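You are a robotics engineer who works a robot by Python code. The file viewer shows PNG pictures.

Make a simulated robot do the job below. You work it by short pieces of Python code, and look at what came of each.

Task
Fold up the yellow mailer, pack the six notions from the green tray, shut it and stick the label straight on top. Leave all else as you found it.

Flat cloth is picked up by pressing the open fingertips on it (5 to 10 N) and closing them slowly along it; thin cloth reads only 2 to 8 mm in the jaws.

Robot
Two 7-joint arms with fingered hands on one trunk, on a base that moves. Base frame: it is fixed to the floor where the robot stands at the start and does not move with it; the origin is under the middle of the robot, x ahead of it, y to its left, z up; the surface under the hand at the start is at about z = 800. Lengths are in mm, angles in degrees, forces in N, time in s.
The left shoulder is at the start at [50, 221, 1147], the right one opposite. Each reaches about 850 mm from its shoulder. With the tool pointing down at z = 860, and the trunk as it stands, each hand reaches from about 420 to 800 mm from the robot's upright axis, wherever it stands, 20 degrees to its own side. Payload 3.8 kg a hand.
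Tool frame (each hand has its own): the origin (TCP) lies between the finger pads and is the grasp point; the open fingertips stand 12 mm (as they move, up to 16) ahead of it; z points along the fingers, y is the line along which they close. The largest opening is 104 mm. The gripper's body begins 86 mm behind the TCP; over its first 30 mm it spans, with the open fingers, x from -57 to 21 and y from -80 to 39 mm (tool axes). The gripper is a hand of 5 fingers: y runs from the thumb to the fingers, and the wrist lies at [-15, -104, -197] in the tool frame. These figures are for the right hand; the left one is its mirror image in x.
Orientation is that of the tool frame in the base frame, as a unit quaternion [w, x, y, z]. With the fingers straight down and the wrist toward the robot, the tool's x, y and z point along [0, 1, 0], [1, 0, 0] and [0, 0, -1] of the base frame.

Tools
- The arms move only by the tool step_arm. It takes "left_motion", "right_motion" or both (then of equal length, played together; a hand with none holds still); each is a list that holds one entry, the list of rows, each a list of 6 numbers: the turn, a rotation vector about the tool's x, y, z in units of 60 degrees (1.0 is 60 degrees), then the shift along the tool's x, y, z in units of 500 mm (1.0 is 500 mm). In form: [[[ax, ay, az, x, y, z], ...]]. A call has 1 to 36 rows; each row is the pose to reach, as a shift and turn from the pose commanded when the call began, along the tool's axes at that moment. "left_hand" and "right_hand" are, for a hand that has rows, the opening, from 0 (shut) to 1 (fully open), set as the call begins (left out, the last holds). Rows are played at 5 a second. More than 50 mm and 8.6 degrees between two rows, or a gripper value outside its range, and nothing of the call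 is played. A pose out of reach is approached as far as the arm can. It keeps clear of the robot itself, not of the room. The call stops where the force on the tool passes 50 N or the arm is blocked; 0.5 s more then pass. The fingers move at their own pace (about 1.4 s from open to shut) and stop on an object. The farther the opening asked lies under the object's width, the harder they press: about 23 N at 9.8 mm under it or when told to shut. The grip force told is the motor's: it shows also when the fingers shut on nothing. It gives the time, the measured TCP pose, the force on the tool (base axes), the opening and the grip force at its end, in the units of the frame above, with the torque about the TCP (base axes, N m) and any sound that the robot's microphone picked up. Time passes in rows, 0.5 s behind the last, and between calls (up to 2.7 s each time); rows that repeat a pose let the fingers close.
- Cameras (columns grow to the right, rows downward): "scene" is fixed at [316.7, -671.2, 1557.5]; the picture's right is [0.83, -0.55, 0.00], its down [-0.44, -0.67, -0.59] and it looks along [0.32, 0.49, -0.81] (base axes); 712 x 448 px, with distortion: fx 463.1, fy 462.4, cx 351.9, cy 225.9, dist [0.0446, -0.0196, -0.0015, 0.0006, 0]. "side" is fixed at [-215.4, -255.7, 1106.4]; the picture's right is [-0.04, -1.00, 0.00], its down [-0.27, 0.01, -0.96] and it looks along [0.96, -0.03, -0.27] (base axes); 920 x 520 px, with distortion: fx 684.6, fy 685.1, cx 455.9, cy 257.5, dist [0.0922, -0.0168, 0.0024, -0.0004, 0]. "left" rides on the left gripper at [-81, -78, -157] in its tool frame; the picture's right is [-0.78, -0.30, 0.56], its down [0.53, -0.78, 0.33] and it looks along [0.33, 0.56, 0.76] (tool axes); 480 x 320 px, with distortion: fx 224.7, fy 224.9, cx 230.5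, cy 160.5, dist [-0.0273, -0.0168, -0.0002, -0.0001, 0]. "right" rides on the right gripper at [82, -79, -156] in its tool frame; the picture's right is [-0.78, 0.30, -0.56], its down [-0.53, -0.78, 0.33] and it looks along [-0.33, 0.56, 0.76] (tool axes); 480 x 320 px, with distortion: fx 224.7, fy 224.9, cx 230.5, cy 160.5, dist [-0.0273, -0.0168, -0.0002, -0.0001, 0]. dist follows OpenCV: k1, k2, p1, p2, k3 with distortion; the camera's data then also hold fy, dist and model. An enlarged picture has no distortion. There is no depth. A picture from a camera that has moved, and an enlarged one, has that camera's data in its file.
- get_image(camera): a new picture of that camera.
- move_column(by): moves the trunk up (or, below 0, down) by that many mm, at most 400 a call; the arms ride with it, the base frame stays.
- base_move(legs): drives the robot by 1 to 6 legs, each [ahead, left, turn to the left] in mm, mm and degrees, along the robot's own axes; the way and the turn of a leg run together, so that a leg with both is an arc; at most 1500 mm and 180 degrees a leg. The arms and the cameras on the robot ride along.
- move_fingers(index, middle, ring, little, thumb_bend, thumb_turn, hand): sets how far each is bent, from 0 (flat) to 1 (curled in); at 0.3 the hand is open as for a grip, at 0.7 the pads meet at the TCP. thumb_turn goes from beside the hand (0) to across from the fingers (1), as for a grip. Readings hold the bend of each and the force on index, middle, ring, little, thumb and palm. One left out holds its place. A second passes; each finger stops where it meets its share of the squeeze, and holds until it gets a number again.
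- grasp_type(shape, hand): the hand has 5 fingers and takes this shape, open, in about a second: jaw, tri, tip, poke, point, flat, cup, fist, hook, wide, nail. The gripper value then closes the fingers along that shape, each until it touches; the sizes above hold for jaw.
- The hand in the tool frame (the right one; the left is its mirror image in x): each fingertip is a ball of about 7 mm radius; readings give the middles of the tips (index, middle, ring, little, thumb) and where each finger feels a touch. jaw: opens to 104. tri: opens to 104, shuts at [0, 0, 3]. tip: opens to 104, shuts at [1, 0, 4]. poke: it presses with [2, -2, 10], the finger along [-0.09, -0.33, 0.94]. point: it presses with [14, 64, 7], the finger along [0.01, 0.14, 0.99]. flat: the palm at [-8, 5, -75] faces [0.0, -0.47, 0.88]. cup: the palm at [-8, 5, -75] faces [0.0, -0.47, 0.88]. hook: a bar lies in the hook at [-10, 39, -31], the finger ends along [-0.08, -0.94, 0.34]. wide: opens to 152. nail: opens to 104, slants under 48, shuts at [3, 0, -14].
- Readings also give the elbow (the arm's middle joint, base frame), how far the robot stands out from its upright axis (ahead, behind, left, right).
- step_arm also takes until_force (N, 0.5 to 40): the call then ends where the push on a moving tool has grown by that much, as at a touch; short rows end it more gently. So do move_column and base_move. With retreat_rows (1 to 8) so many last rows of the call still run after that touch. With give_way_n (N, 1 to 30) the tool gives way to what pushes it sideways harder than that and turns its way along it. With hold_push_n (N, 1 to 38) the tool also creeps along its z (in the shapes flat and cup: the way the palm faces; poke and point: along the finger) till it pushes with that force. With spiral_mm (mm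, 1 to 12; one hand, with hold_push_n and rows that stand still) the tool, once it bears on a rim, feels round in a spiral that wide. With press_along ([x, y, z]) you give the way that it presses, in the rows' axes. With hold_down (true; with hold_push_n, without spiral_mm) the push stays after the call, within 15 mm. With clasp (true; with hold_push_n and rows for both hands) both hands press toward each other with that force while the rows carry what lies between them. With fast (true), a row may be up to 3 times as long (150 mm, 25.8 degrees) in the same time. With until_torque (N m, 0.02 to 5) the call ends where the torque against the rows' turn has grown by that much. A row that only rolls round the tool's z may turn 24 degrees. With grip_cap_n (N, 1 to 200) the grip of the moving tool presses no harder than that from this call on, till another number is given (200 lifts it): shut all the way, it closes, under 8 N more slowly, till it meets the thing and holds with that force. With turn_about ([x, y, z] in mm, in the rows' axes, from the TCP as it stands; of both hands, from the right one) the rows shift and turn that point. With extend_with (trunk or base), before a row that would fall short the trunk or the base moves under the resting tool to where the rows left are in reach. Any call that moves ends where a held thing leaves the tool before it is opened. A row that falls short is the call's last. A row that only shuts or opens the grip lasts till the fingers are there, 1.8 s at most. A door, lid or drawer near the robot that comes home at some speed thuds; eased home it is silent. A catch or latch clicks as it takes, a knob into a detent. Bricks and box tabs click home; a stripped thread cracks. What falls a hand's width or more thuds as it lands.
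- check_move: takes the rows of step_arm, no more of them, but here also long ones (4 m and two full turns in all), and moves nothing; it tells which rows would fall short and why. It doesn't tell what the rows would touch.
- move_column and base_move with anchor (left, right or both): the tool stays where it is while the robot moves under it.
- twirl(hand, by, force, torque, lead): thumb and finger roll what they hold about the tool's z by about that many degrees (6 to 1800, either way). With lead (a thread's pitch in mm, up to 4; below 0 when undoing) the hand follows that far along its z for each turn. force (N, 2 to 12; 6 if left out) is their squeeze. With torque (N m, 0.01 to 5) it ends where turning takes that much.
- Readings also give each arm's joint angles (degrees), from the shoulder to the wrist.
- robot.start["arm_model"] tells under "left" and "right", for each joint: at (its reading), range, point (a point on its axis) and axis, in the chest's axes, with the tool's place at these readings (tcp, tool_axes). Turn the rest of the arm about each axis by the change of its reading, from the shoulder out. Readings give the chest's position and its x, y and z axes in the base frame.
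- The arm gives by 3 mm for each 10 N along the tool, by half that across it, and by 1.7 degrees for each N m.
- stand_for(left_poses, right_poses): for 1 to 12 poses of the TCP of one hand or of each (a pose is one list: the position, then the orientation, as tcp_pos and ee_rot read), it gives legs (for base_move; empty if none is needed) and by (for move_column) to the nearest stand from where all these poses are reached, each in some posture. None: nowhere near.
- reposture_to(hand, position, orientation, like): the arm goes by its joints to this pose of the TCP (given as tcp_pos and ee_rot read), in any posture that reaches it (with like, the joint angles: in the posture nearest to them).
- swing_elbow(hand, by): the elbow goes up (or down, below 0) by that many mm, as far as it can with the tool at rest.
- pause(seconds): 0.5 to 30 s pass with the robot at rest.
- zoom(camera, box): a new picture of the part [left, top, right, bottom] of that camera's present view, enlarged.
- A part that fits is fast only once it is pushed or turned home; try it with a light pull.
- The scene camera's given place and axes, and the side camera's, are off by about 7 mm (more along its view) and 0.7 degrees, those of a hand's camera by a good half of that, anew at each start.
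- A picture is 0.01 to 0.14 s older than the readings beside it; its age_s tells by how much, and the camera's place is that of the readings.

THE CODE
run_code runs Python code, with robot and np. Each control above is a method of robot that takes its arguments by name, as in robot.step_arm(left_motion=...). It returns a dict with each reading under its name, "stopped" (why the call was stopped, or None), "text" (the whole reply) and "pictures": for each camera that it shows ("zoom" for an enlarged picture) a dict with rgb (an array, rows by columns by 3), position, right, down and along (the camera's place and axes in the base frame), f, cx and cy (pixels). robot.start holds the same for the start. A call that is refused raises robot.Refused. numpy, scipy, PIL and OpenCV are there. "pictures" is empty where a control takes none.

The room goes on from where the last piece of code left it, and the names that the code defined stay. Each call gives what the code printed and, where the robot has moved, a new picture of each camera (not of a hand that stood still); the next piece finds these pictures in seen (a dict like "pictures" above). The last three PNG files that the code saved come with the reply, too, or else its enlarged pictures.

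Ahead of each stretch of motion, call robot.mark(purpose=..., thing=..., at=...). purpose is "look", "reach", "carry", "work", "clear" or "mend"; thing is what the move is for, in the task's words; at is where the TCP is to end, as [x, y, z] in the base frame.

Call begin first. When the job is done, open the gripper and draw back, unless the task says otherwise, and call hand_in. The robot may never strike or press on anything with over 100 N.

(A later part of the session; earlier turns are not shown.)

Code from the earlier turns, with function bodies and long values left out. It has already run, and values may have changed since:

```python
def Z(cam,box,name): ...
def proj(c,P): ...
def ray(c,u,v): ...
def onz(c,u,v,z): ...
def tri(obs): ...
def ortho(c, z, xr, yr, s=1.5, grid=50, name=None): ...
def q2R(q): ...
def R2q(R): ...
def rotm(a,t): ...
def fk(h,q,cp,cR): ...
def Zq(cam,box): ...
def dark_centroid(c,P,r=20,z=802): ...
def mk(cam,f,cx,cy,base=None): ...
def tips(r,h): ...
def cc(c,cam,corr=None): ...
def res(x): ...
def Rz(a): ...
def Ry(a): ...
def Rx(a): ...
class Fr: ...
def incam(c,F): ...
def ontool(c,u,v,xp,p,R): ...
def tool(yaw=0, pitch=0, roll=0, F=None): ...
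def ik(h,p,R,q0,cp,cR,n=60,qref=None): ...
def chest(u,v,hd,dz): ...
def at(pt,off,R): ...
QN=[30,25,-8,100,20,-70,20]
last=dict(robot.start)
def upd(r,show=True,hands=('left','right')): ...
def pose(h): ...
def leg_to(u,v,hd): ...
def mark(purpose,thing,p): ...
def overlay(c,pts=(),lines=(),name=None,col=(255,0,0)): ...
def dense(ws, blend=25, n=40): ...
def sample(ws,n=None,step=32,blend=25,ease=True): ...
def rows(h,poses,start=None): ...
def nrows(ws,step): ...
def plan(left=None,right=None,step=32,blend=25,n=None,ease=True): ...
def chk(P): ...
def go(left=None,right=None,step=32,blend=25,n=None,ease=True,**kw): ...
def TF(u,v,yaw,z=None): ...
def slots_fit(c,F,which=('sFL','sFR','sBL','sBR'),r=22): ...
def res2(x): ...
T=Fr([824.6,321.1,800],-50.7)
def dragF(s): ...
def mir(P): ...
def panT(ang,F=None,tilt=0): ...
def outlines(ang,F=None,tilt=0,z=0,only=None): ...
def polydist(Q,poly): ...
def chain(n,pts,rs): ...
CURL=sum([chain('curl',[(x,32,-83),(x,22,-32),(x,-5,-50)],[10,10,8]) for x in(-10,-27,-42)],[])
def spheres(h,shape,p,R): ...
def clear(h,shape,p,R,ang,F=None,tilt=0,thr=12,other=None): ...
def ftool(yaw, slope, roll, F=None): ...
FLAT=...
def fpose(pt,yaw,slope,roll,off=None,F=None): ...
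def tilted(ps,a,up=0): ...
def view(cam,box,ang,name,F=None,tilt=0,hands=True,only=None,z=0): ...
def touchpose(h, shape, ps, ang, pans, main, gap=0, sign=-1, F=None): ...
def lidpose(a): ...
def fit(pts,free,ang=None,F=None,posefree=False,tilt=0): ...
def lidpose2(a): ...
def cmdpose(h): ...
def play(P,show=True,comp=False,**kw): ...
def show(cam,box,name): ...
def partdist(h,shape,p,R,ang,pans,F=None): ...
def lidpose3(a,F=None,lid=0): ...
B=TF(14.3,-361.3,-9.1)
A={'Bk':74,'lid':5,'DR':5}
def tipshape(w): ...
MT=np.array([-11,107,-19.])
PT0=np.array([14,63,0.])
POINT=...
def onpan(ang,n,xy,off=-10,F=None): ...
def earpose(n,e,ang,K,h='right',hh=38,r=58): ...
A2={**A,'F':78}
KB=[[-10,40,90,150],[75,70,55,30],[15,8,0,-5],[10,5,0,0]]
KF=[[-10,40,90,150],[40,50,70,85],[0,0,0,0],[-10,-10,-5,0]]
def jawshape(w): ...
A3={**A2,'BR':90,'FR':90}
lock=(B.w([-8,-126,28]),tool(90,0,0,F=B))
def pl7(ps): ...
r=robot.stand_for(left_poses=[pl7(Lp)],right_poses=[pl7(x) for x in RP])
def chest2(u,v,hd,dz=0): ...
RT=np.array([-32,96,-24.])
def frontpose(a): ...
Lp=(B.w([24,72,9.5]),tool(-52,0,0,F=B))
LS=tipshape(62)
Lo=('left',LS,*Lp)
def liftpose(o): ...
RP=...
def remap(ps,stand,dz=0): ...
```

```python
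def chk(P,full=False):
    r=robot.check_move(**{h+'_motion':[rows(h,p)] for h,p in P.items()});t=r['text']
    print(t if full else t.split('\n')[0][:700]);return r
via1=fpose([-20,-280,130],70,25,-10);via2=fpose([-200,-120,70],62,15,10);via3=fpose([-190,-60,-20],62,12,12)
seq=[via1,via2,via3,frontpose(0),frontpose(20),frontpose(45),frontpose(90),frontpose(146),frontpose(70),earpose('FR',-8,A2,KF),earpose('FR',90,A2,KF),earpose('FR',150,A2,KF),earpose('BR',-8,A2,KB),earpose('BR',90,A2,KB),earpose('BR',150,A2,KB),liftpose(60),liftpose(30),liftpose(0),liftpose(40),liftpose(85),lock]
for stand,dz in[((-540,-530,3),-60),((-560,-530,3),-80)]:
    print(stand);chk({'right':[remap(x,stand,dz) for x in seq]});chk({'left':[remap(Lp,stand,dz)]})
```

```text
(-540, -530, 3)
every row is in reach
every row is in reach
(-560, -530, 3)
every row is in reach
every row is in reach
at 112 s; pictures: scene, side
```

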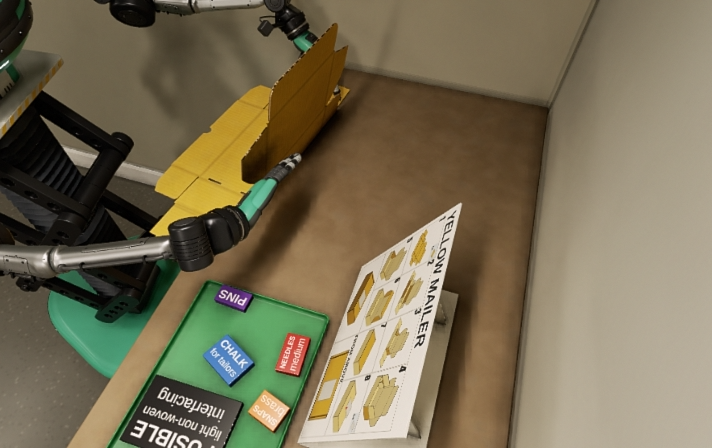

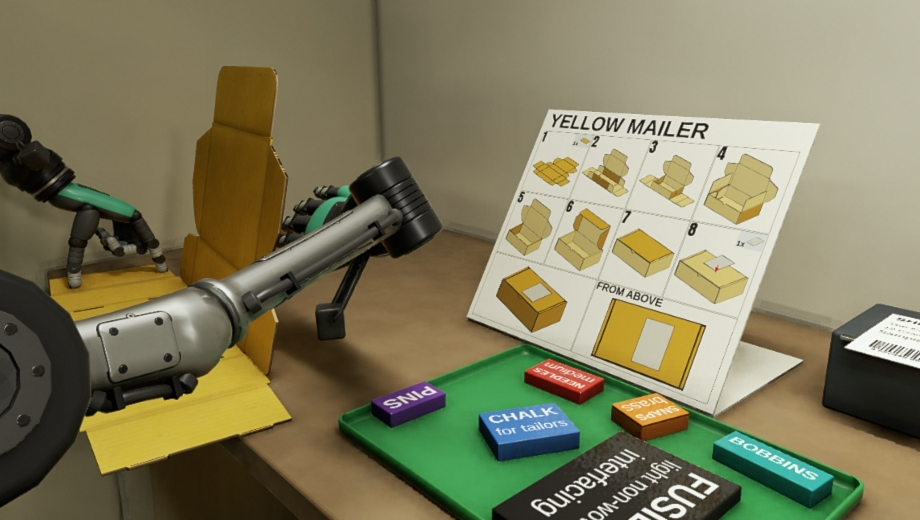

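```python
p,R=pose('left')
Lw=[(p+[0,0,30],R),(B.w([8,160,45]),tool(-28,0,-3,F=B)),(Lp[0]+[0,0,22],Lp[1])]
Rw=[fpose([140,-215,120],80,16,-40),fpose([95,-250,140],70,20,-15)]
P=plan(left=Lw,right=Rw,step=32,blend=25)
for i,(l,r_) in enumerate(zip(P['left'],P['right'])):
    c=(clear('left',tipshape(90),*l,A,thr=6),clear('right',FLAT,*r_,A,thr=6))
    if any(c): print(i,c)
mark('reach','yellow mailer base',Lp[0])
r=play(P,comp=True,left_hand=0.6)
leg=leg_to(-545,-530,3);print(leg)
mark('reach','yellow mailer front wall',frontpose(0)[0])
r=upd(robot.base_move(legs=[leg],anchor='left'))
r=upd(robot.move_column(by=-60,anchor='left'))
print(T.l([*last['robot x, y, heading'][:2],0]),last['robot x, y, heading'][2]-T.yaw,B.l(tips(last,'left')).round(0),last['left_fingertips'])
```

```text
0 ({'IL': (4.0, 'index'), 'WALL': (34.7, 'flange')}, {})
1 ({'WALL': (35.0, 'flange')}, {})
2 ({'WALL': (39.0, 'flange')}, {})
t 115.6 stopped: None {}
  left T [  47.7 -294.1   26.5] F [-0.1 -0.2 -0.9] w 62.6 ff [0.1, 0.0, 0.0, 0.0, 0.0, 0.1] q [26, 28, -19, 85, 64, -79, -57] elb [-315. -187.  203.]
  right T [  58.1 -704.4   92.9] F [ 0.1  0.  -0.5] w 95.8 ff [0.0, 0.0, 0.1, 0.1, 0.0, 0.0] q [-12, 33, 9, 118, 75, -58, -63] elb [-341. -938.  188.]
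[-137.99019395215973, 44.46277440294756, -7.400000000000006]
t 118.9 stopped: None {}
  left T [  48.8 -293.7   26.2] F [-0.5  1.2  0.2] w 62.6 ff [0.0, 0.0, 0.1, 0.0, 0.0, 0.0] q [49, 19, -21, 47, 62, -74, -67] elb [-310. -214.  259.]
  right T [-105.6 -734.5   93.6] F [1.  0.2 0.3] w 95.8 ff [0.0, 0.0, 0.0, 0.0, 0.0, 0.1] q [-12, 33, 9, 118, 75, -58, -63] elb [-535. -914.  188.]
t 120.6 stopped: None {}
  left T [  50.8 -294.6   27.2] F [ 0.3  0.8 -0.1] w 62.6 ff [0.1, 0.0, 0.0, 0.1, 0.1, 0.0] q [50, 23, -20, 64, 62, -81, -56] elb [-311. -192.  187.]
  right T [-105.4 -734.7   32.2] F [ 0.5 -1.2 -0.7] w 95.8 ff [0.0, 0.0, 0.0, 0.0, 0.0, 0.0] q [-15, 43, 8, 121, 80, -49, -60] elb [-528. -954.  159.]
[-544.97807735 -530.3695836  -800.        ] 3.0 [[ 49.  42.  19.]
 [ 31.  80.  71.]
 [ 42.  93.  79.]
 [ 50. 101.  85.]
 [  1. 103.  21.]] [[0.1, 38.0, 4.5], [9.0, -3.8, -47.1], [25.5, -6.9, -54.8], [36.8, -8.5, -61.8], [0.2, -39.5, 3.2]]
at 121 s; pictures: scene, right, left, side
```

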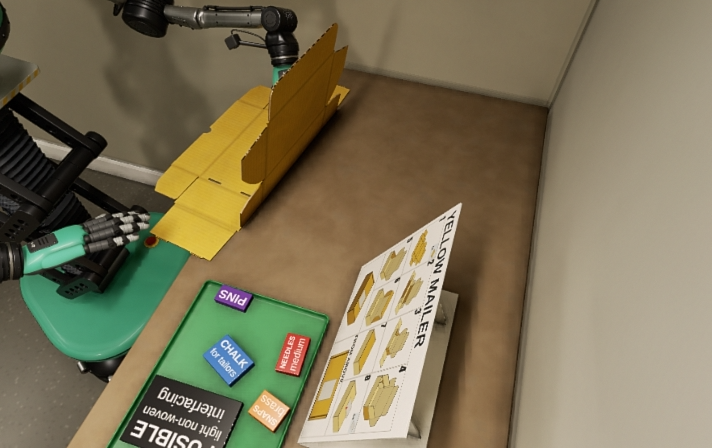

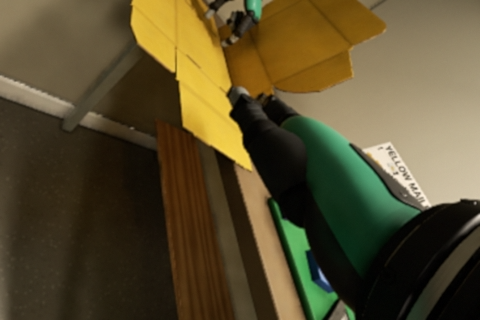

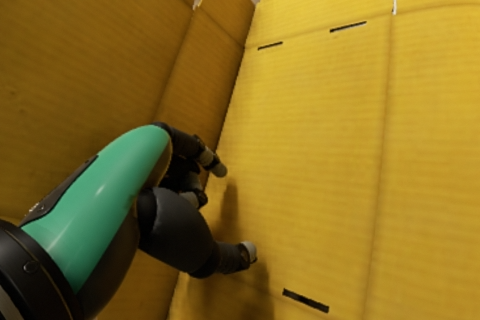

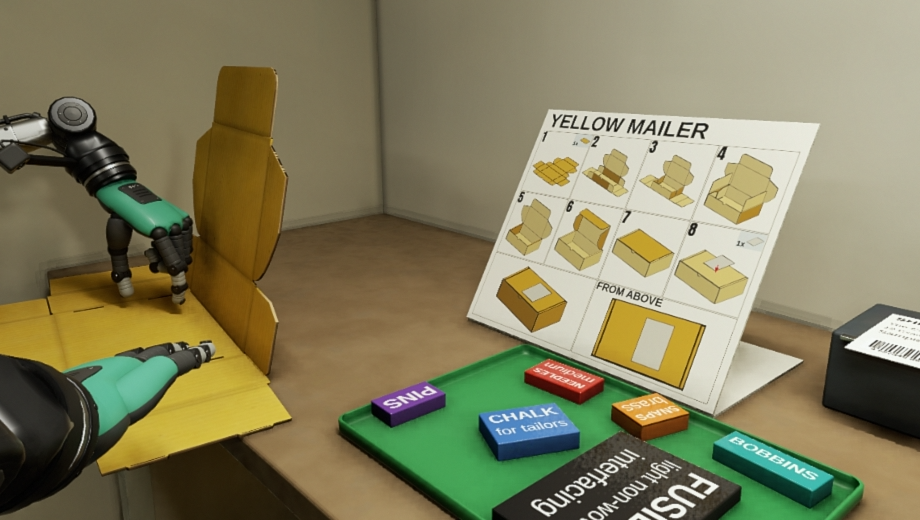

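```python
def cmdpose(h):
    p,R=pose(h);F=np.array(last[h+'_ft_force'])@R
    if np.linalg.norm(F)<2.5: return p,R
    return p-R@(F*[.2,.2,.55]),R
G=slots_fit(cc(Zq('left',[230,0,410,120]),'left'),B,which=('sFR','sBR'))
Lp=(B.w([24,72,10.5]),tool(-52,1.0,0,F=B))
mark('work','yellow mailer base',Lp[0])
r=play({'left':sample([pose('left'),Lp],n=3)+[Lp]*3},hold_push_n=24,hold_down=True);print(r.get('left_touch'),r['left_fingertips'],B.l(tips(last,'left')).round(0))
Lo=('left',LS,*pose('left'))
f0=frontpose(0)
Rw=[fpose([-215,-150,50],64,15,5),fpose([-215,-85,-18],62,12,12),(f0[0]+[0,0,-10],f0[1])]+[frontpose(a) for a in(0,15,30,45,60,75)]
P=plan(right=Rw,step=24,blend=10)
for i,r_ in enumerate(P['right']): print(i,B.l(r_[0]+r_[1]@RT).round(0),clear('right',FLAT,*r_,A,thr=10))
_=chk(P)
```

```text
sFR [0.8 0. ]
sBR [-1.9  0.6]
box T [  12.9 -360.8    3. ] -8.7
t 122.3 stopped: None {}
  left T [  50.  -294.2   14.4] F [-0.8  0.4 23.8] w 63.6 ff [5.5, 0.0, 0.1, 0.0, 18.3, 0.1] q [48, 23, -20, 63, 62, -79, -59] elb [-315. -192.  181.]
[[-3.8, 41.4, 12.1], None, None, None, [-4.1, -45.8, 11.1]] [[0.1, 38.0, 4.5], [9.0, -3.8, -47.1], [25.5, -6.9, -54.8], [36.8, -8.5, -61.8], [-0.5, -39.7, 2.9]] [[ 48.  42.   7.]
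 [ 29.  80.  59.]
 [ 40.  93.  66.]
 [ 48. 101.  73.]
 [ -0. 103.   8.]]
0 [ -16. -318.   94.] {}
1 [ -19. -315.   93.] {}
2 [ -26. -309.   92.] {}
3 [ -34. -300.   90.] {}
4 [ -46. -290.   87.] {}
5 [ -59. -277.   83.] {}
6 [ -74. -263.   79.] {}
7 [ -89. -249.   75.] {}
8 [-105. -235.   71.] {}
9 [-120. -221.   67.] {}
10 [-135. -207.   62.] {}
11 [-150. -193.   58.] {}
12 [-165. -179.   53.] {}
13 [-177. -165.   46.] {}
14 [-177. -151.   29.] {}
15 [-177. -136.   13.] {}
16 [-178. -122.   -4.] {}
17 [-178. -107.  -21.] {}
18 [-168.  -88.  -26.] {}
19 [-157.  -67.  -28.] {}
20 [-145.  -48.  -30.] {'F': (8.9, 'ring')}
21 [-145.  -45.  -13.] {'F': (-7.6, 'ring'), 'FR': (7.0, 'little')}
22 [-144.  -45.    6.] {'F': (-7.0, 'little')}
23 [-138.  -45.   24.] {}
24 [-129.  -45.   38.] {}
25 [-121.  -45.   45.] {}
26 [-114.  -45.   50.] {}
27 [-109.  -45.   53.] {}
28 [-106.  -45.   54.] {}
29 [-105.  -45.   55.] {}
every row is in reach
at 122 s; pictures: scene, left, side, 143_zoom.png
```

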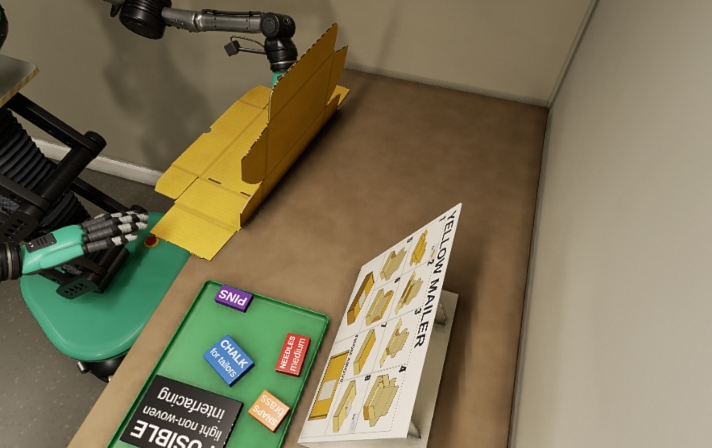

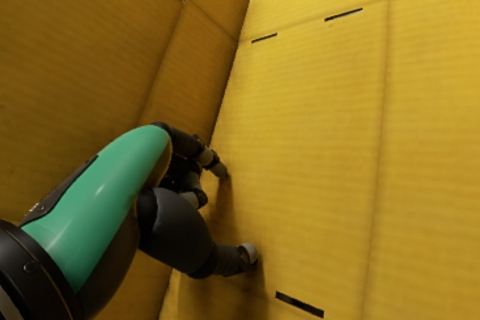

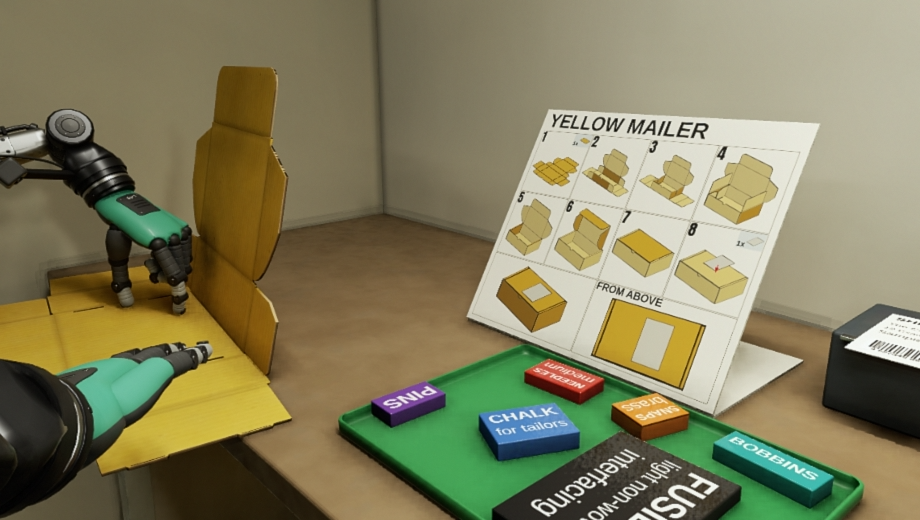

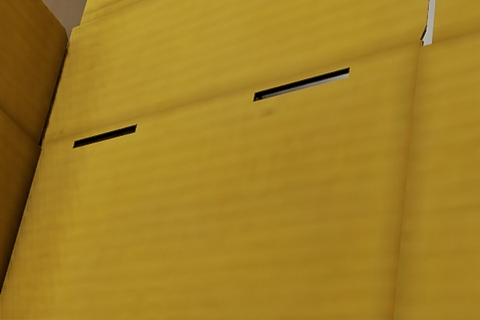

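```python
B=TF(13.6,-361.0,-8.9)
f0=frontpose(0);f0m=(f0[0]+[0,0,-9],f0[1])
a=sample([pose('right'),fpose([-215,-150,50],64,15,5),fpose([-215,-85,-18],62,12,12),f0m],n=15,blend=25)
b=sample([f0m]+[frontpose(x) for x in(0,15,30,45,60,80)],n=9,blend=5)
for i,r_ in enumerate(a):
    c=clear('right',FLAT,*r_,A,thr=6)
    if c: print(i,c)
mark('work','yellow mailer front wall',frontpose(146)[0])
r=play({'right':a+b});print(r.get('right_touch'),r['left_finger forces'],np.array(r['left_ft_force'])@T.R)
c1=view('scene',[130,50,370,270],{**A,'F':80},'a1');c2=view('left',[170,0,480,320],{**A,'F':80},'a2')
```

```text
t 127.6 stopped: None {}
  right T [-191.2 -407.6   24.2] F [-4.   0.8 -3.5] w 95.8 ff [0.0, 0.0, 4.2, 0.0, 0.0, 0.1] q [1, 4, -41, 122, 4, -65, 14] elb [-495. -748.   72.]
[None, None, [-35.3, 99.7, -28.7], None, None] [3.4, 0.0, 0.1, 0.0, 19.5, 0.1] [ 0.80961197  2.5679814  23.3       ]
at 128 s; pictures: scene, right, side, a1.png, a2.png
```

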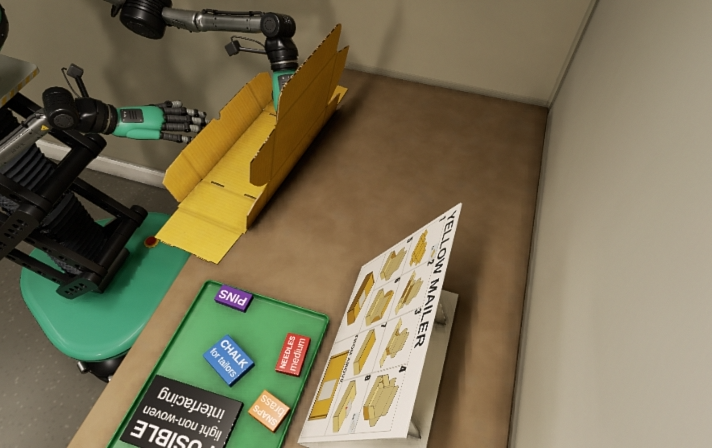

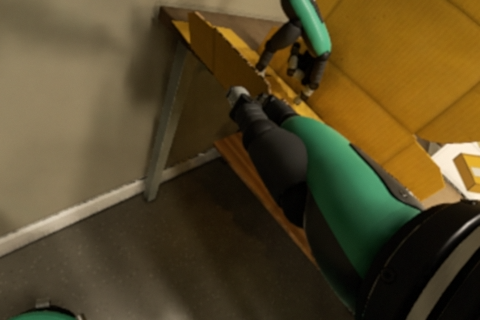

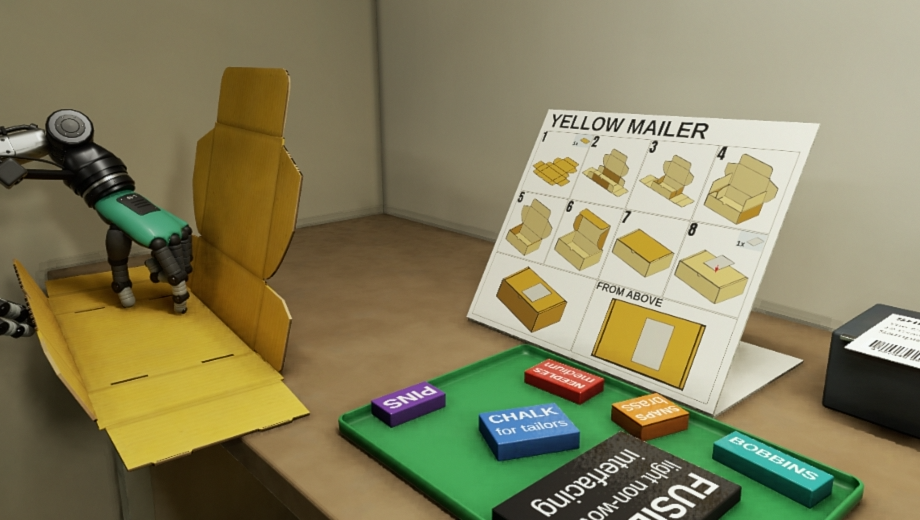

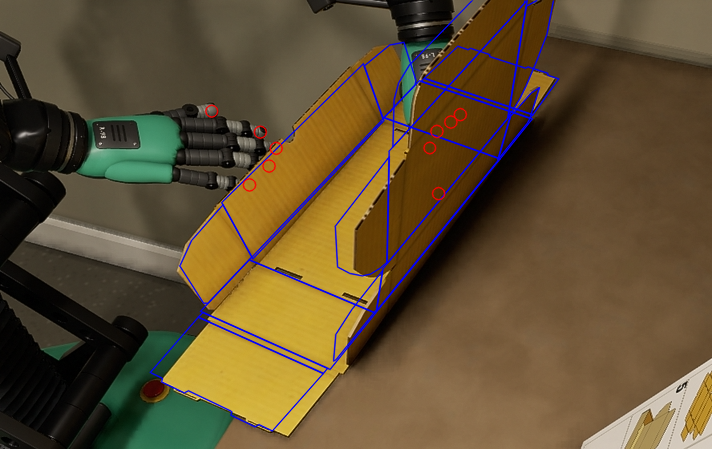

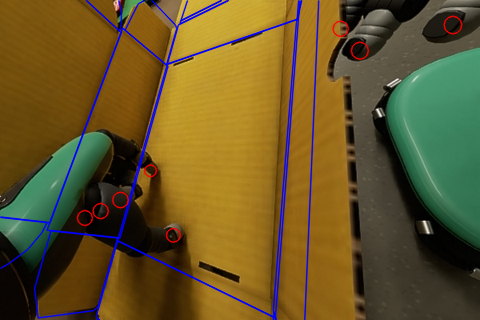

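```python
c3=show('side',[0,240,340,480],'a1');c4=show('left',[170,0,400,320],'a2')
G=slots_fit(cc(Zq('scene',[190,160,280,220]),'scene'),TF(21,-360,-4.8),which=('sFR','sBR'),r=20)
```

```text
sFR [-5.4 -2.4]
sBR [ 3.1 -2.4]
box T [  19.6 -362.3    3. ] -4.8
at 128 s; pictures: a1.png, a2.png
```

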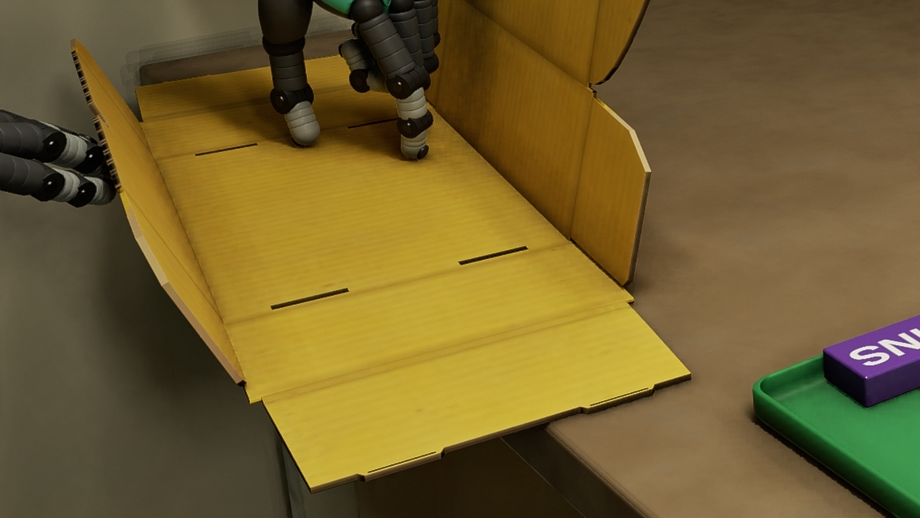

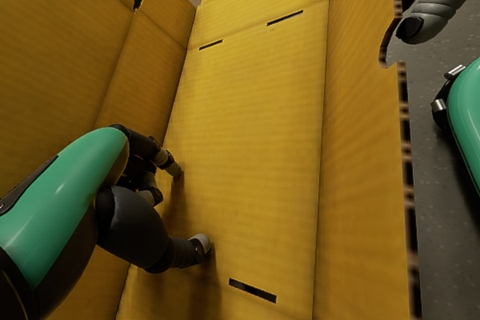

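```python
pts=[(c3,'base',(-42,-122.2),(310,298.5)),(c3,'base',(42,-122.2),(493,256)),(c3,'base',(-42,122.2),(226,150)),(c3,'IR',(73.3,-290.3),(691,374)),(c3,'IR',(-73.3,-290.3),(310,488)),(c3,'IL',(-73.3,290.3),(137,88)),
(c4,'base',(-42,122.2),(253,290.5)),(c4,'base',(-42,-122.2),(285,17.5)),(c4,'base',(42,-122.2),(211,45.5)),(c3,'FR',(-139.5,-201,-1.5),(165,282)),(c3,'FL',(-139.5,201),(76,40)),(c3,'BR',(139.5,-201,-1.5),(647,171))]
A_,B=fit(pts,['F','Bk'],{**A,'F':70},posefree=True)
print(B.l(tips(last,'left')).round(0))
def frontpose(a,y=45):
    r,yaw,sl,ro=[np.interp(a,[0,45,90,150],k) for k in([64,62,60,56],[62,58,54,58],[12,18,30,42],[12,22,15,0])]
    R=ftool(yaw,sl,ro);ps=(onpan({'F':a},'F',(-80-r,y))-R@RT,R)
    return touchpose('right',FLAT,ps,{'F':a},['F'],'F')
Lo=('left',LS,*pose('left'))
for a,y in((45,45),(70,45),(100,45),(120,40),(135,30),(146,25)): print(a,clear('right',FLAT,*frontpose(a,y),{**A,'F':a},other=Lo),{k:v for k,v in clear(*Lo,{**A,'F':a}).items() if k[0]=='F'})
_=chk({'right':[frontpose(a,y) for a,y in((45,-20),(45,45),(70,45),(100,45),(120,40),(146,25))]})
```

```text
{'Bk': 76.4, 'lid': 5, 'DR': 5, 'F': 68.1} res [-1.1, 0.7, -0.3, 0.2, -1.1, -0.5, -0.2, 1.2, -0.7, 1.5, -3.5, -0.8, -1.2, 1.5, -2.4, 0.5, -2.9, -0.8, -0.9, 1.9, 3.9, 4.3, -0.0, 1.7] [  18.8 -364.5    3. ] -6.8
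[[ 47.  42.   7.]
 [ 28.  83.  58.]
 [ 40.  95.  66.]
 [ 48. 103.  73.]
 [  1. 104.   8.]]
45 {'F': (-0.0, 'ring')} {}
70 {'F': (0.0, 'little')} {}
100 {'F': (0.0, 'little')} {}
120 {'F': (0.0, 'little')} {}
135 {'F': (-0.0, 'ring')} {'F': (11.9, 'thumb')}
146 {'F': (-0.0, 'ring')} {'F': (3.6, 'thumb')}
every row is in reach
at 128 s; pictures: scene, side
```

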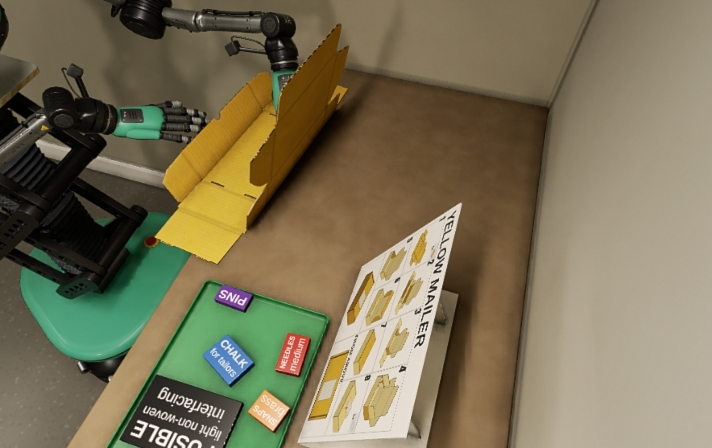

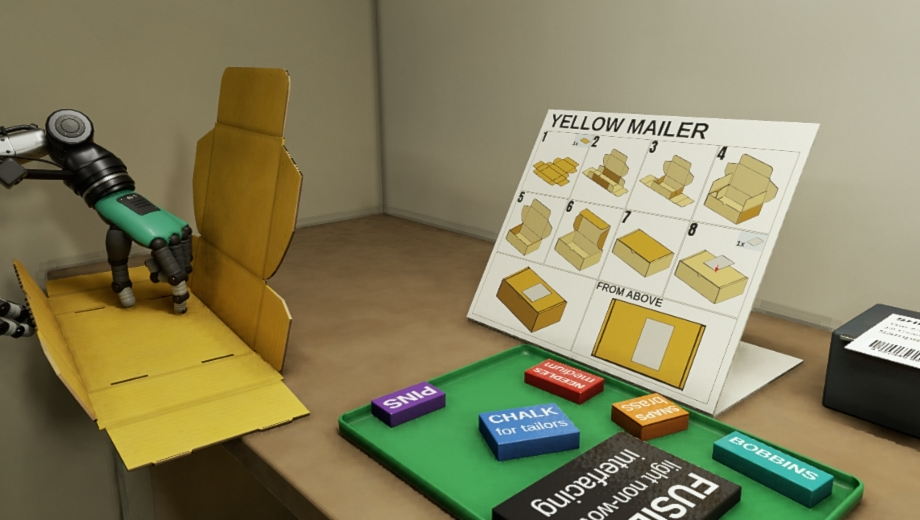

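```python
mark('work','yellow mailer front wall',frontpose(146,30)[0])
r=go(right=[frontpose(a,y) for a,y in((50,-40),(34,-25),(32,40),(50,50),(70,50),(90,48),(105,45),(120,42))],step=20,blend=10);print(r.get('right_touch'),r['left_finger forces'],np.array(r['left_ft_force'])@T.R)
c1=view('side',[0,240,340,480],{**A,'F':120},'a1');c2=view('left',[170,0,480,320],{**A,'F':120},'a2')
```

```text
t 132.0 stopped: None {}
  right T [-127.2 -357.1   29.9] F [-3.6  0.7  1.2] w 95.8 ff [0.0, 0.0, 2.2, 1.1, 0.1, 0.0] q [33, 5, -54, 101, 17, -68, 20] elb [-343. -743.  113.]
[None, None, [-36.3, 107.0, -26.1], [-60.2, 84.7, -37.9], None] [0.9, 0.1, 0.1, 0.0, 21.4, 0.0] [ 1.91340024 -2.08300253 22.5       ]
at 132 s; pictures: scene, right, side, a1.png, a2.png
```

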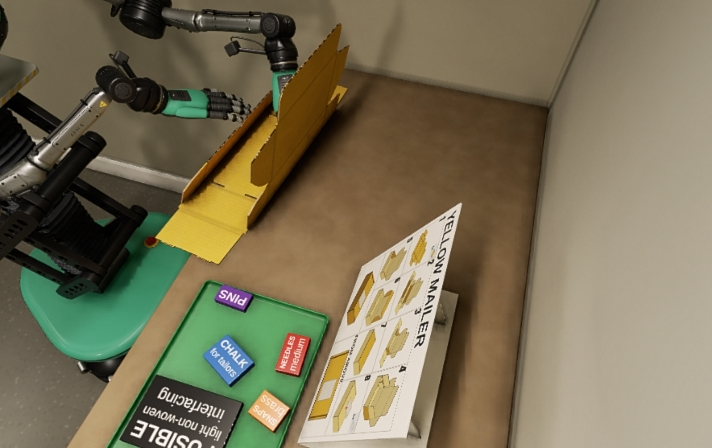

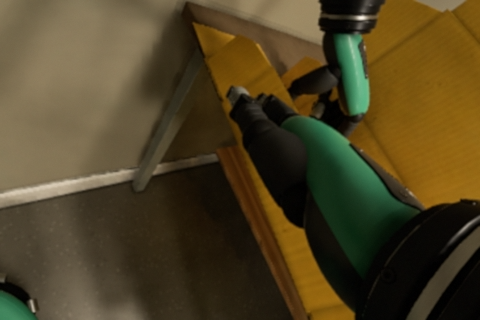

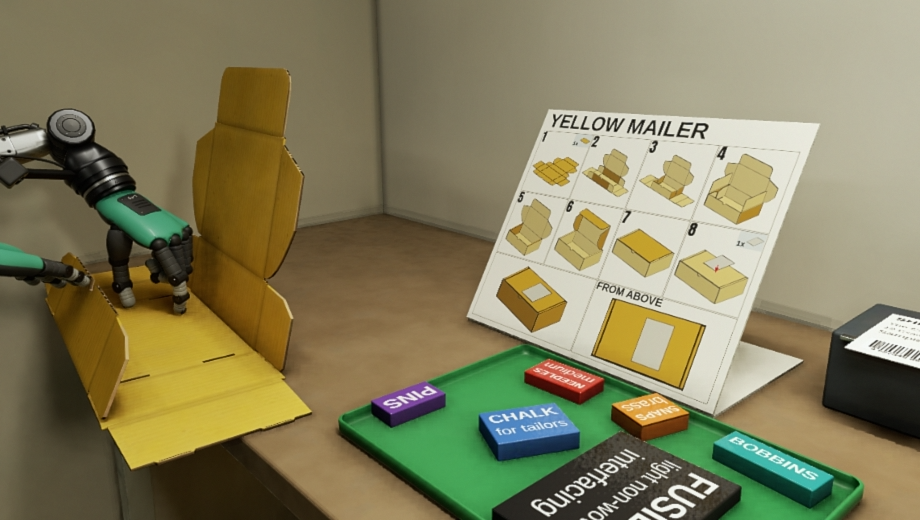

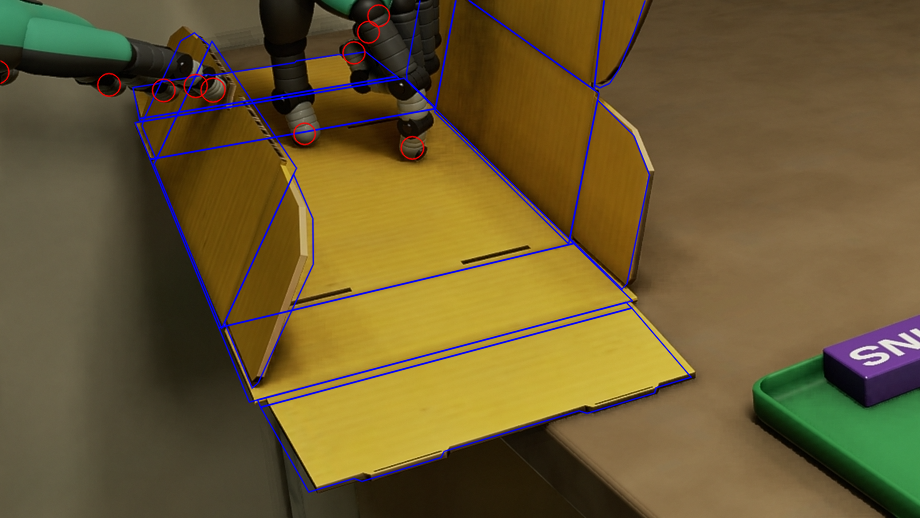

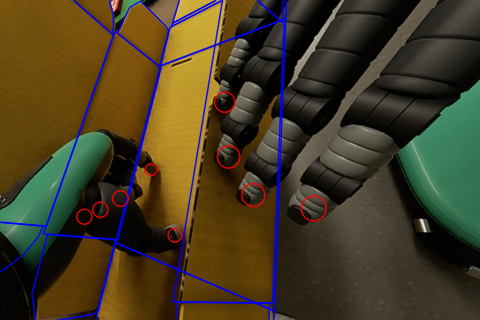

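```python
B=TF(20.0,-364.3,-6.6)
r=go(right=[frontpose(a,y) for a,y in((130,38),(140,34),(151,30))],step=12,blend=6);print(r.get('right_touch'),r['left_finger forces'],np.array(r['left_ft_force'])@T.R)
c1=view('side',[0,240,340,480],{**A,'F':147},'a1');c2=view('left',[170,0,480,320],{**A,'F':147},'a2')
```

```text
t 133.8 stopped: None {}
  right T [ -96.8 -383.    16.7] F [-5.8  1.5  8. ] w 95.8 ff [0.0, 0.0, 10.1, 0.1, 0.0, 0.1] q [39, 6, -54, 95, 25, -71, 9] elb [-314. -748.  130.]
[None, None, [-32.5, 106.4, -25.7], None, None] [2.3, 0.0, 0.0, 0.0, 20.9, 0.0] [ 2.83537968 -0.640798   23.4       ]
at 134 s; pictures: scene, right, left, side, a1.png, a2.png
```

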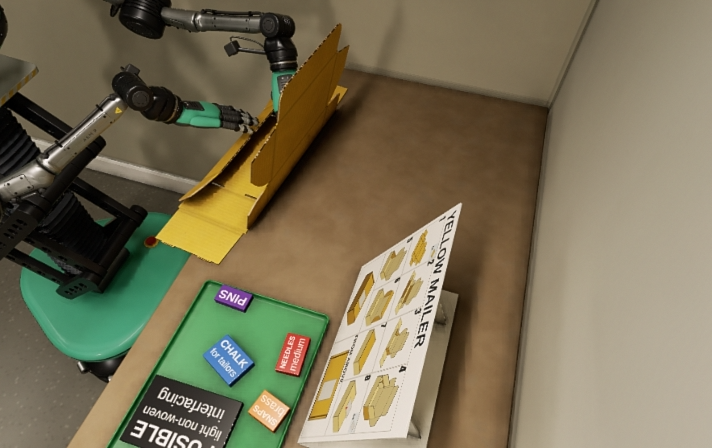

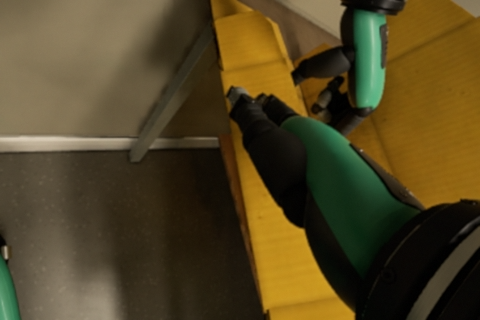

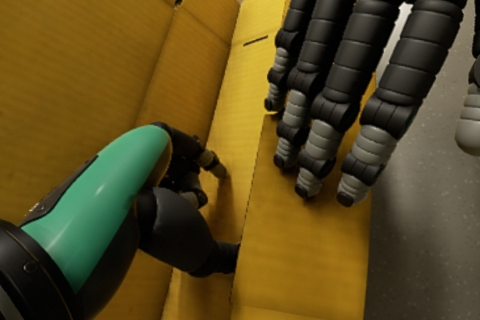

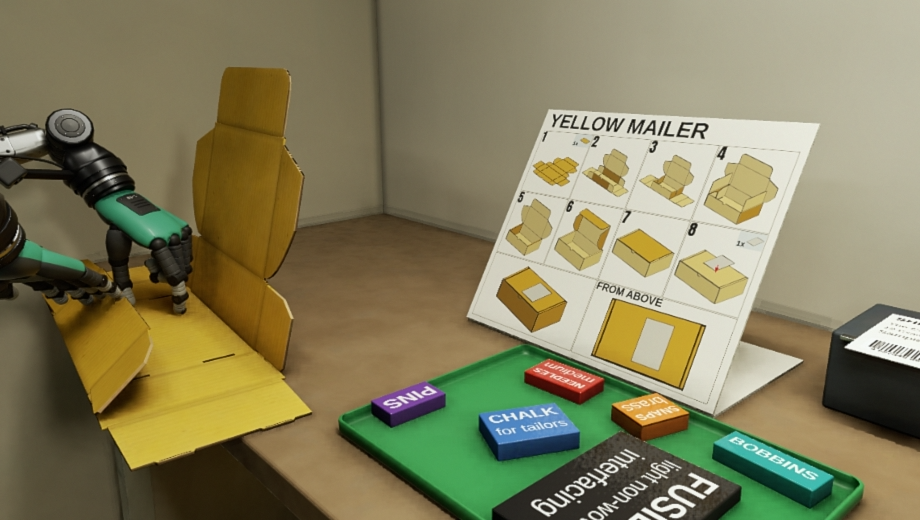

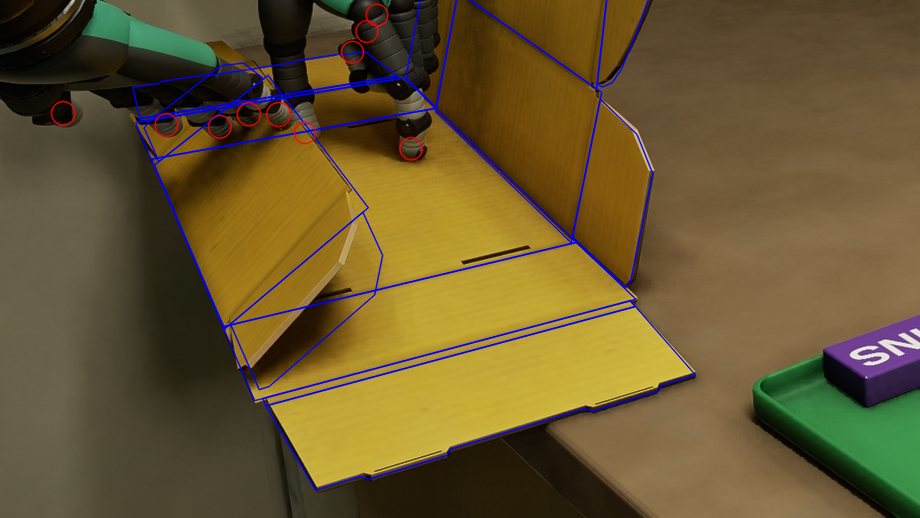

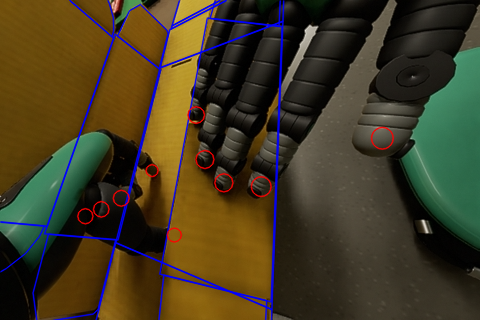

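```python
A2={**A,'F':76,'Bk':75}
e0=earpose('FR',-8,A2,KF);hov=(e0[0]+B.R@[-52,-18,22],e0[1])
print(clear('right',FLAT,*hov,A2,thr=25),clear('right',POINT,*hov,A2,thr=25))
Rw=[frontpose(a,y) for a,y in((130,34),(100,38),(75,38),(55,20))]+[hov]
P=plan(right=Rw,step=30,blend=14)
for i,r_ in enumerate(P['right']): print(i,clear('right',FLAT,*r_,A2,thr=8),end=';')
_=chk(P)
mark('reach','yellow mailer front right ear',e0[0])
r=play(P)
r=upd(robot.grasp_type(shape='point',hand='right'),hands=['right']);print(r['right_fingertips'],r['right_bend'])
c1=view('side',[0,200,340,480],A2,'a1');c2=view('left',[170,0,480,320],A2,'a2')
```

```text
{'FR': (10.5, 'middle')} {}
0 {'F': (-8.2, 'index')};1 {'F': (-9.5, 'index')};2 {'F': (-9.2, 'index')};3 {'F': (-5.1, 'middle')};4 {'F': (-9.2, 'ring')};5 {'F': (1.2, 'little')};6 {};7 {};8 {};9 {};10 {'F': (7.6, 'little')};11 {'F': (5.8, 'ring')};12 {'FR': (5.0, 'ring')};13 {'FR': (7.5, 'middle')};14 {'FR': (7.4, 'middle')};15 {};16 {};every row is in reach
t 137.8 stopped: None {}
  right T [-204.9 -590.7   58.7] F [ 0.7 -1.  -0.9] w 95.8 ff [0.1, 0.0, 0.0, 0.0, 0.0, 0.1] q [17, 37, -45, 144, 11, -92, 27] elb [-416. -903.  129.]
t 138.7 stopped: None {}
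  right T [-204.9 -591.1   58.4] F [-0.2 -0.6  0.1] w 95.8 ff [0.1, 0.0, 0.1, 0.1, 0.0, 0.1] q [17, 37, -45, 144, 11, -92, 27] elb [-416. -905.  128.]
[[14.2, 63.2, -0.8], [-10.2, -7.9, -51.7], [-24.6, -10.5, -56.9], [-39.5, -10.8, -60.8], [18.5, 33.7, -26.7]] [0.28, 0.96, 0.96, 0.96, 0.95, 0.57]
at 139 s; pictures: scene, right, side, a1.png, a2.png
```

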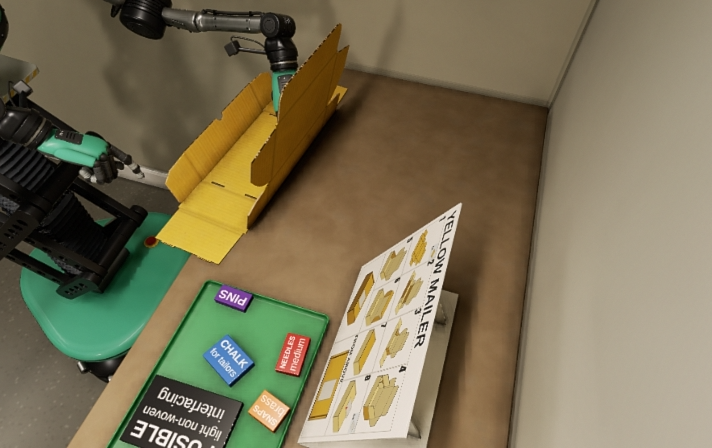

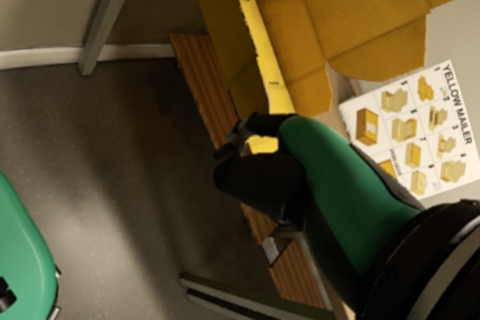

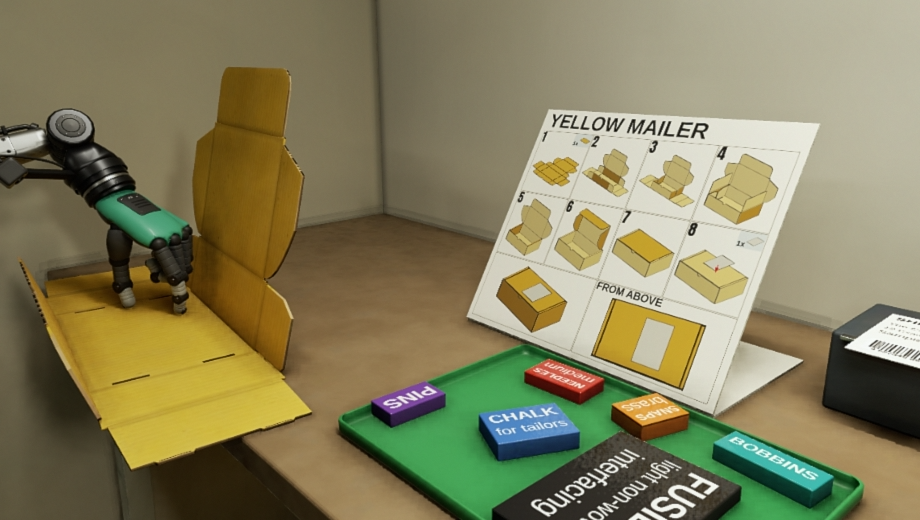

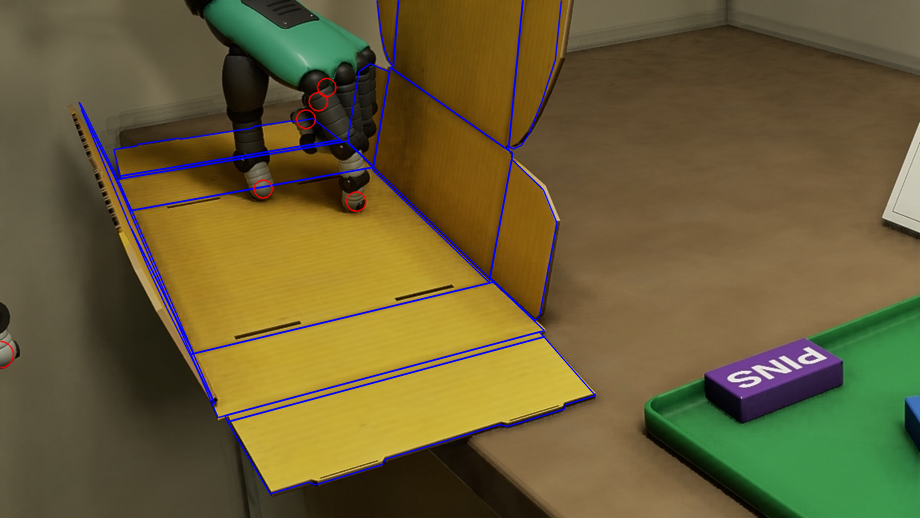

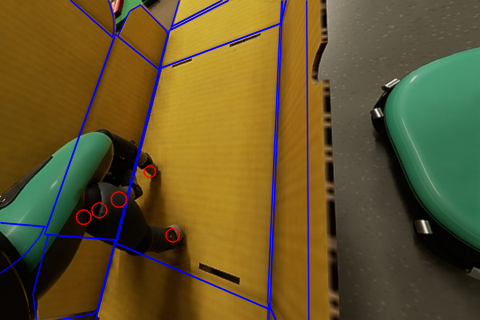

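```python
A2={**A,'F':72,'Bk':75}
PT0=np.array([14,63,-0.5])
POINT=chain('index',[(8,32,-81),(11,52,-38),(14,63,-0.5)],[10,10,7.5])+CURL+chain('thumb',[(12,-26,-88),(16,-2,-45),(18,32,-25)],[17,12,8])
def earpose(n,e,ang,K,h='right',hh=24,r=58,dw=((0,60,90,150),(5,3,0,-9))):
    sx=1 if n[0]=='B' else -1;sy=1 if n[1]=='L' else -1;wn='Bk' if sx>0 else 'F'
    yaw,pit,ro=[np.interp(e,K[0],k) for k in K[1:]]
    R=tool(yaw,pit,ro,F=B);an={**ang,n:e};an[wn]=ang[wn]+np.interp(e,*dw)
    ps=(onpan(an,n,(sx*(80+hh),sy*(125.5+r)),-10.5)-R@(PT0*([1,1,1] if h=='right' else [-1,1,1])),R)
    return touchpose(h,POINT,ps,an,[n],n),an
KF=[[-10,40,90,125,160],[42,52,72,92,110],[14,10,4,0,0],[8,2,-5,-10,-12]]
Lo=('left',LS,*pose('left'))
for e in(-8,20,50,90,125,158):
    ps,an=earpose('FR',e,A2,KF);print('FR',e,B.l(ps[0]+ps[1]@PT0).round(0),partdist('right',POINT,*ps,an,['FR']),clear('right',POINT,*ps,an,other=Lo))
_=chk({'right':[earpose('FR',e,A2,KF)[0] for e in(-8,20,50,90,125,158)]})
```

```text
FR -8 [-106. -181.   17.] {'index': 0.1, 'curl': 28.5, 'thumb': 23.8, 'palm': 45.2, 'flange': 114.2, 'cam': 178.0} {'FR': (0.1, 'index')}
FR 20 [ -75. -183.   25.] {'index': -0.0, 'curl': 31.7, 'thumb': 27.0, 'palm': 48.1, 'flange': 117.3, 'cam': 178.9} {'FR': (-0.0, 'index')}
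FR 50 [ -49. -170.   32.] {'index': -0.0, 'curl': 37.3, 'thumb': 30.4, 'palm': 52.1, 'flange': 122.3, 'cam': 174.4} {'FR': (-0.0, 'index')}
FR 90 [ -32. -135.   39.] {'index': -0.0, 'curl': 43.4, 'thumb': 28.6, 'palm': 52.4, 'flange': 122.8, 'cam': 156.8} {'FR': (-0.0, 'index')}
FR 125 [ -41. -100.   41.] {'index': 0.0, 'curl': 48.4, 'thumb': 26.7, 'palm': 53.3, 'flange': 122.6, 'cam': 148.0} {'FR': (0.0, 'index')}
FR 158 [-64. -75.  34.] {'index': 0.0, 'curl': 49.3, 'thumb': 22.6, 'palm': 53.8, 'flange': 113.2, 'cam': 138.5} {'FR': (0.0, 'index')}
every row is in reach
at 139 s; pictures: scene, side
```

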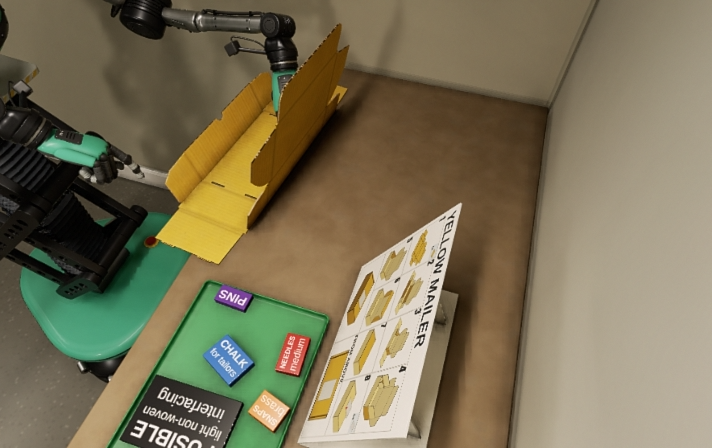

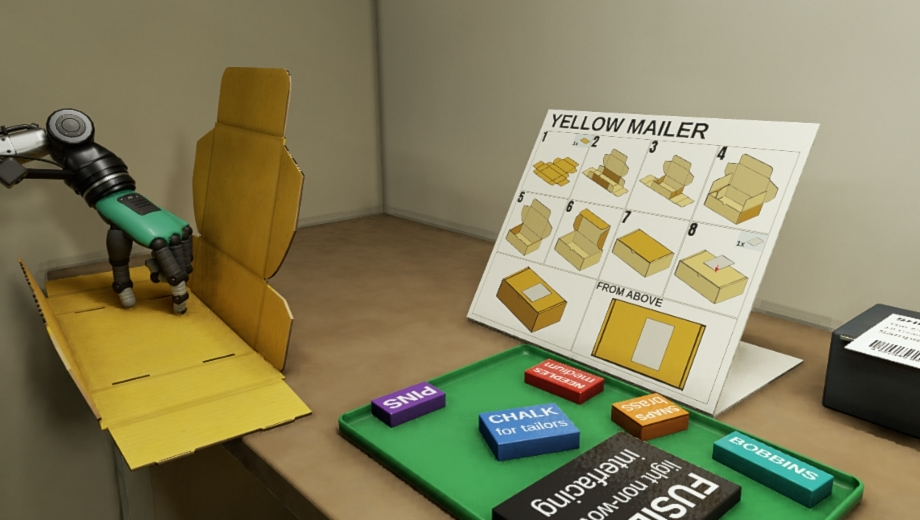

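```python
KF=[[-10,40,90,125,160],[52,58,70,80,88],[14,10,4,0,0],[8,3,-3,-8,-10]]
def earseq(n,es,ang,K,h='right',hh=24):
    return [earpose(n,e,ang,K,h,hh=hh,r=np.interp(e,[0,160],[64,54]))[0] for e in es]
es=(-12,10,30,50,70,90,110,130,145,158)
for e,ps in zip(es,earseq('FR',es,A2,KF)): 
    c=clear('right',POINT,*ps,{**A2,'FR':e,'F':72+np.interp(e,(0,60,90,150),(5,3,0,-9))},other=Lo,thr=8);c.pop('FR',None)
    if c:print(e,c)
mark('work','yellow mailer front right ear',earseq('FR',[158],A2,KF)[0][0])
r=go(right=earseq('FR',es,A2,KF),step=22,blend=8);print(r.get('right_touch'),r['right_fingertips'],r['left_finger forces'])
c1=view('side',[0,200,340,480],{**A2,'F':63,'FR':158},'a1');c2=view('left',[200,0,440,160],{**A2,'F':63,'FR':158},'a2');c3=view('scene',[130,110,300,250],{**A2,'F':63,'FR':158},'a3')
```

```text
t 144.3 stopped: None {}
  right T [ -48.1 -499.    37.1] F [0.5 0.1 0.4] w 0.3 ff [0.6, 0.0, 0.1, 0.0, 0.0, 0.0] q [49, 27, -53, 97, 58, -66, -30] elb [-288. -852.  180.]
[[18.7, 67.8, 5.1], None, None, None, None] [[14.2, 62.9, 0.6], [-8.7, -6.6, -57.0], [-25.2, -10.4, -62.9], [-36.9, -10.2, -66.9], [17.1, 31.2, -26.7]] [3.8, 0.0, 0.0, 0.0, 21.3, 0.0]
at 144 s; pictures: scene, right, side, a1.png, a2.png, a3.png
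```

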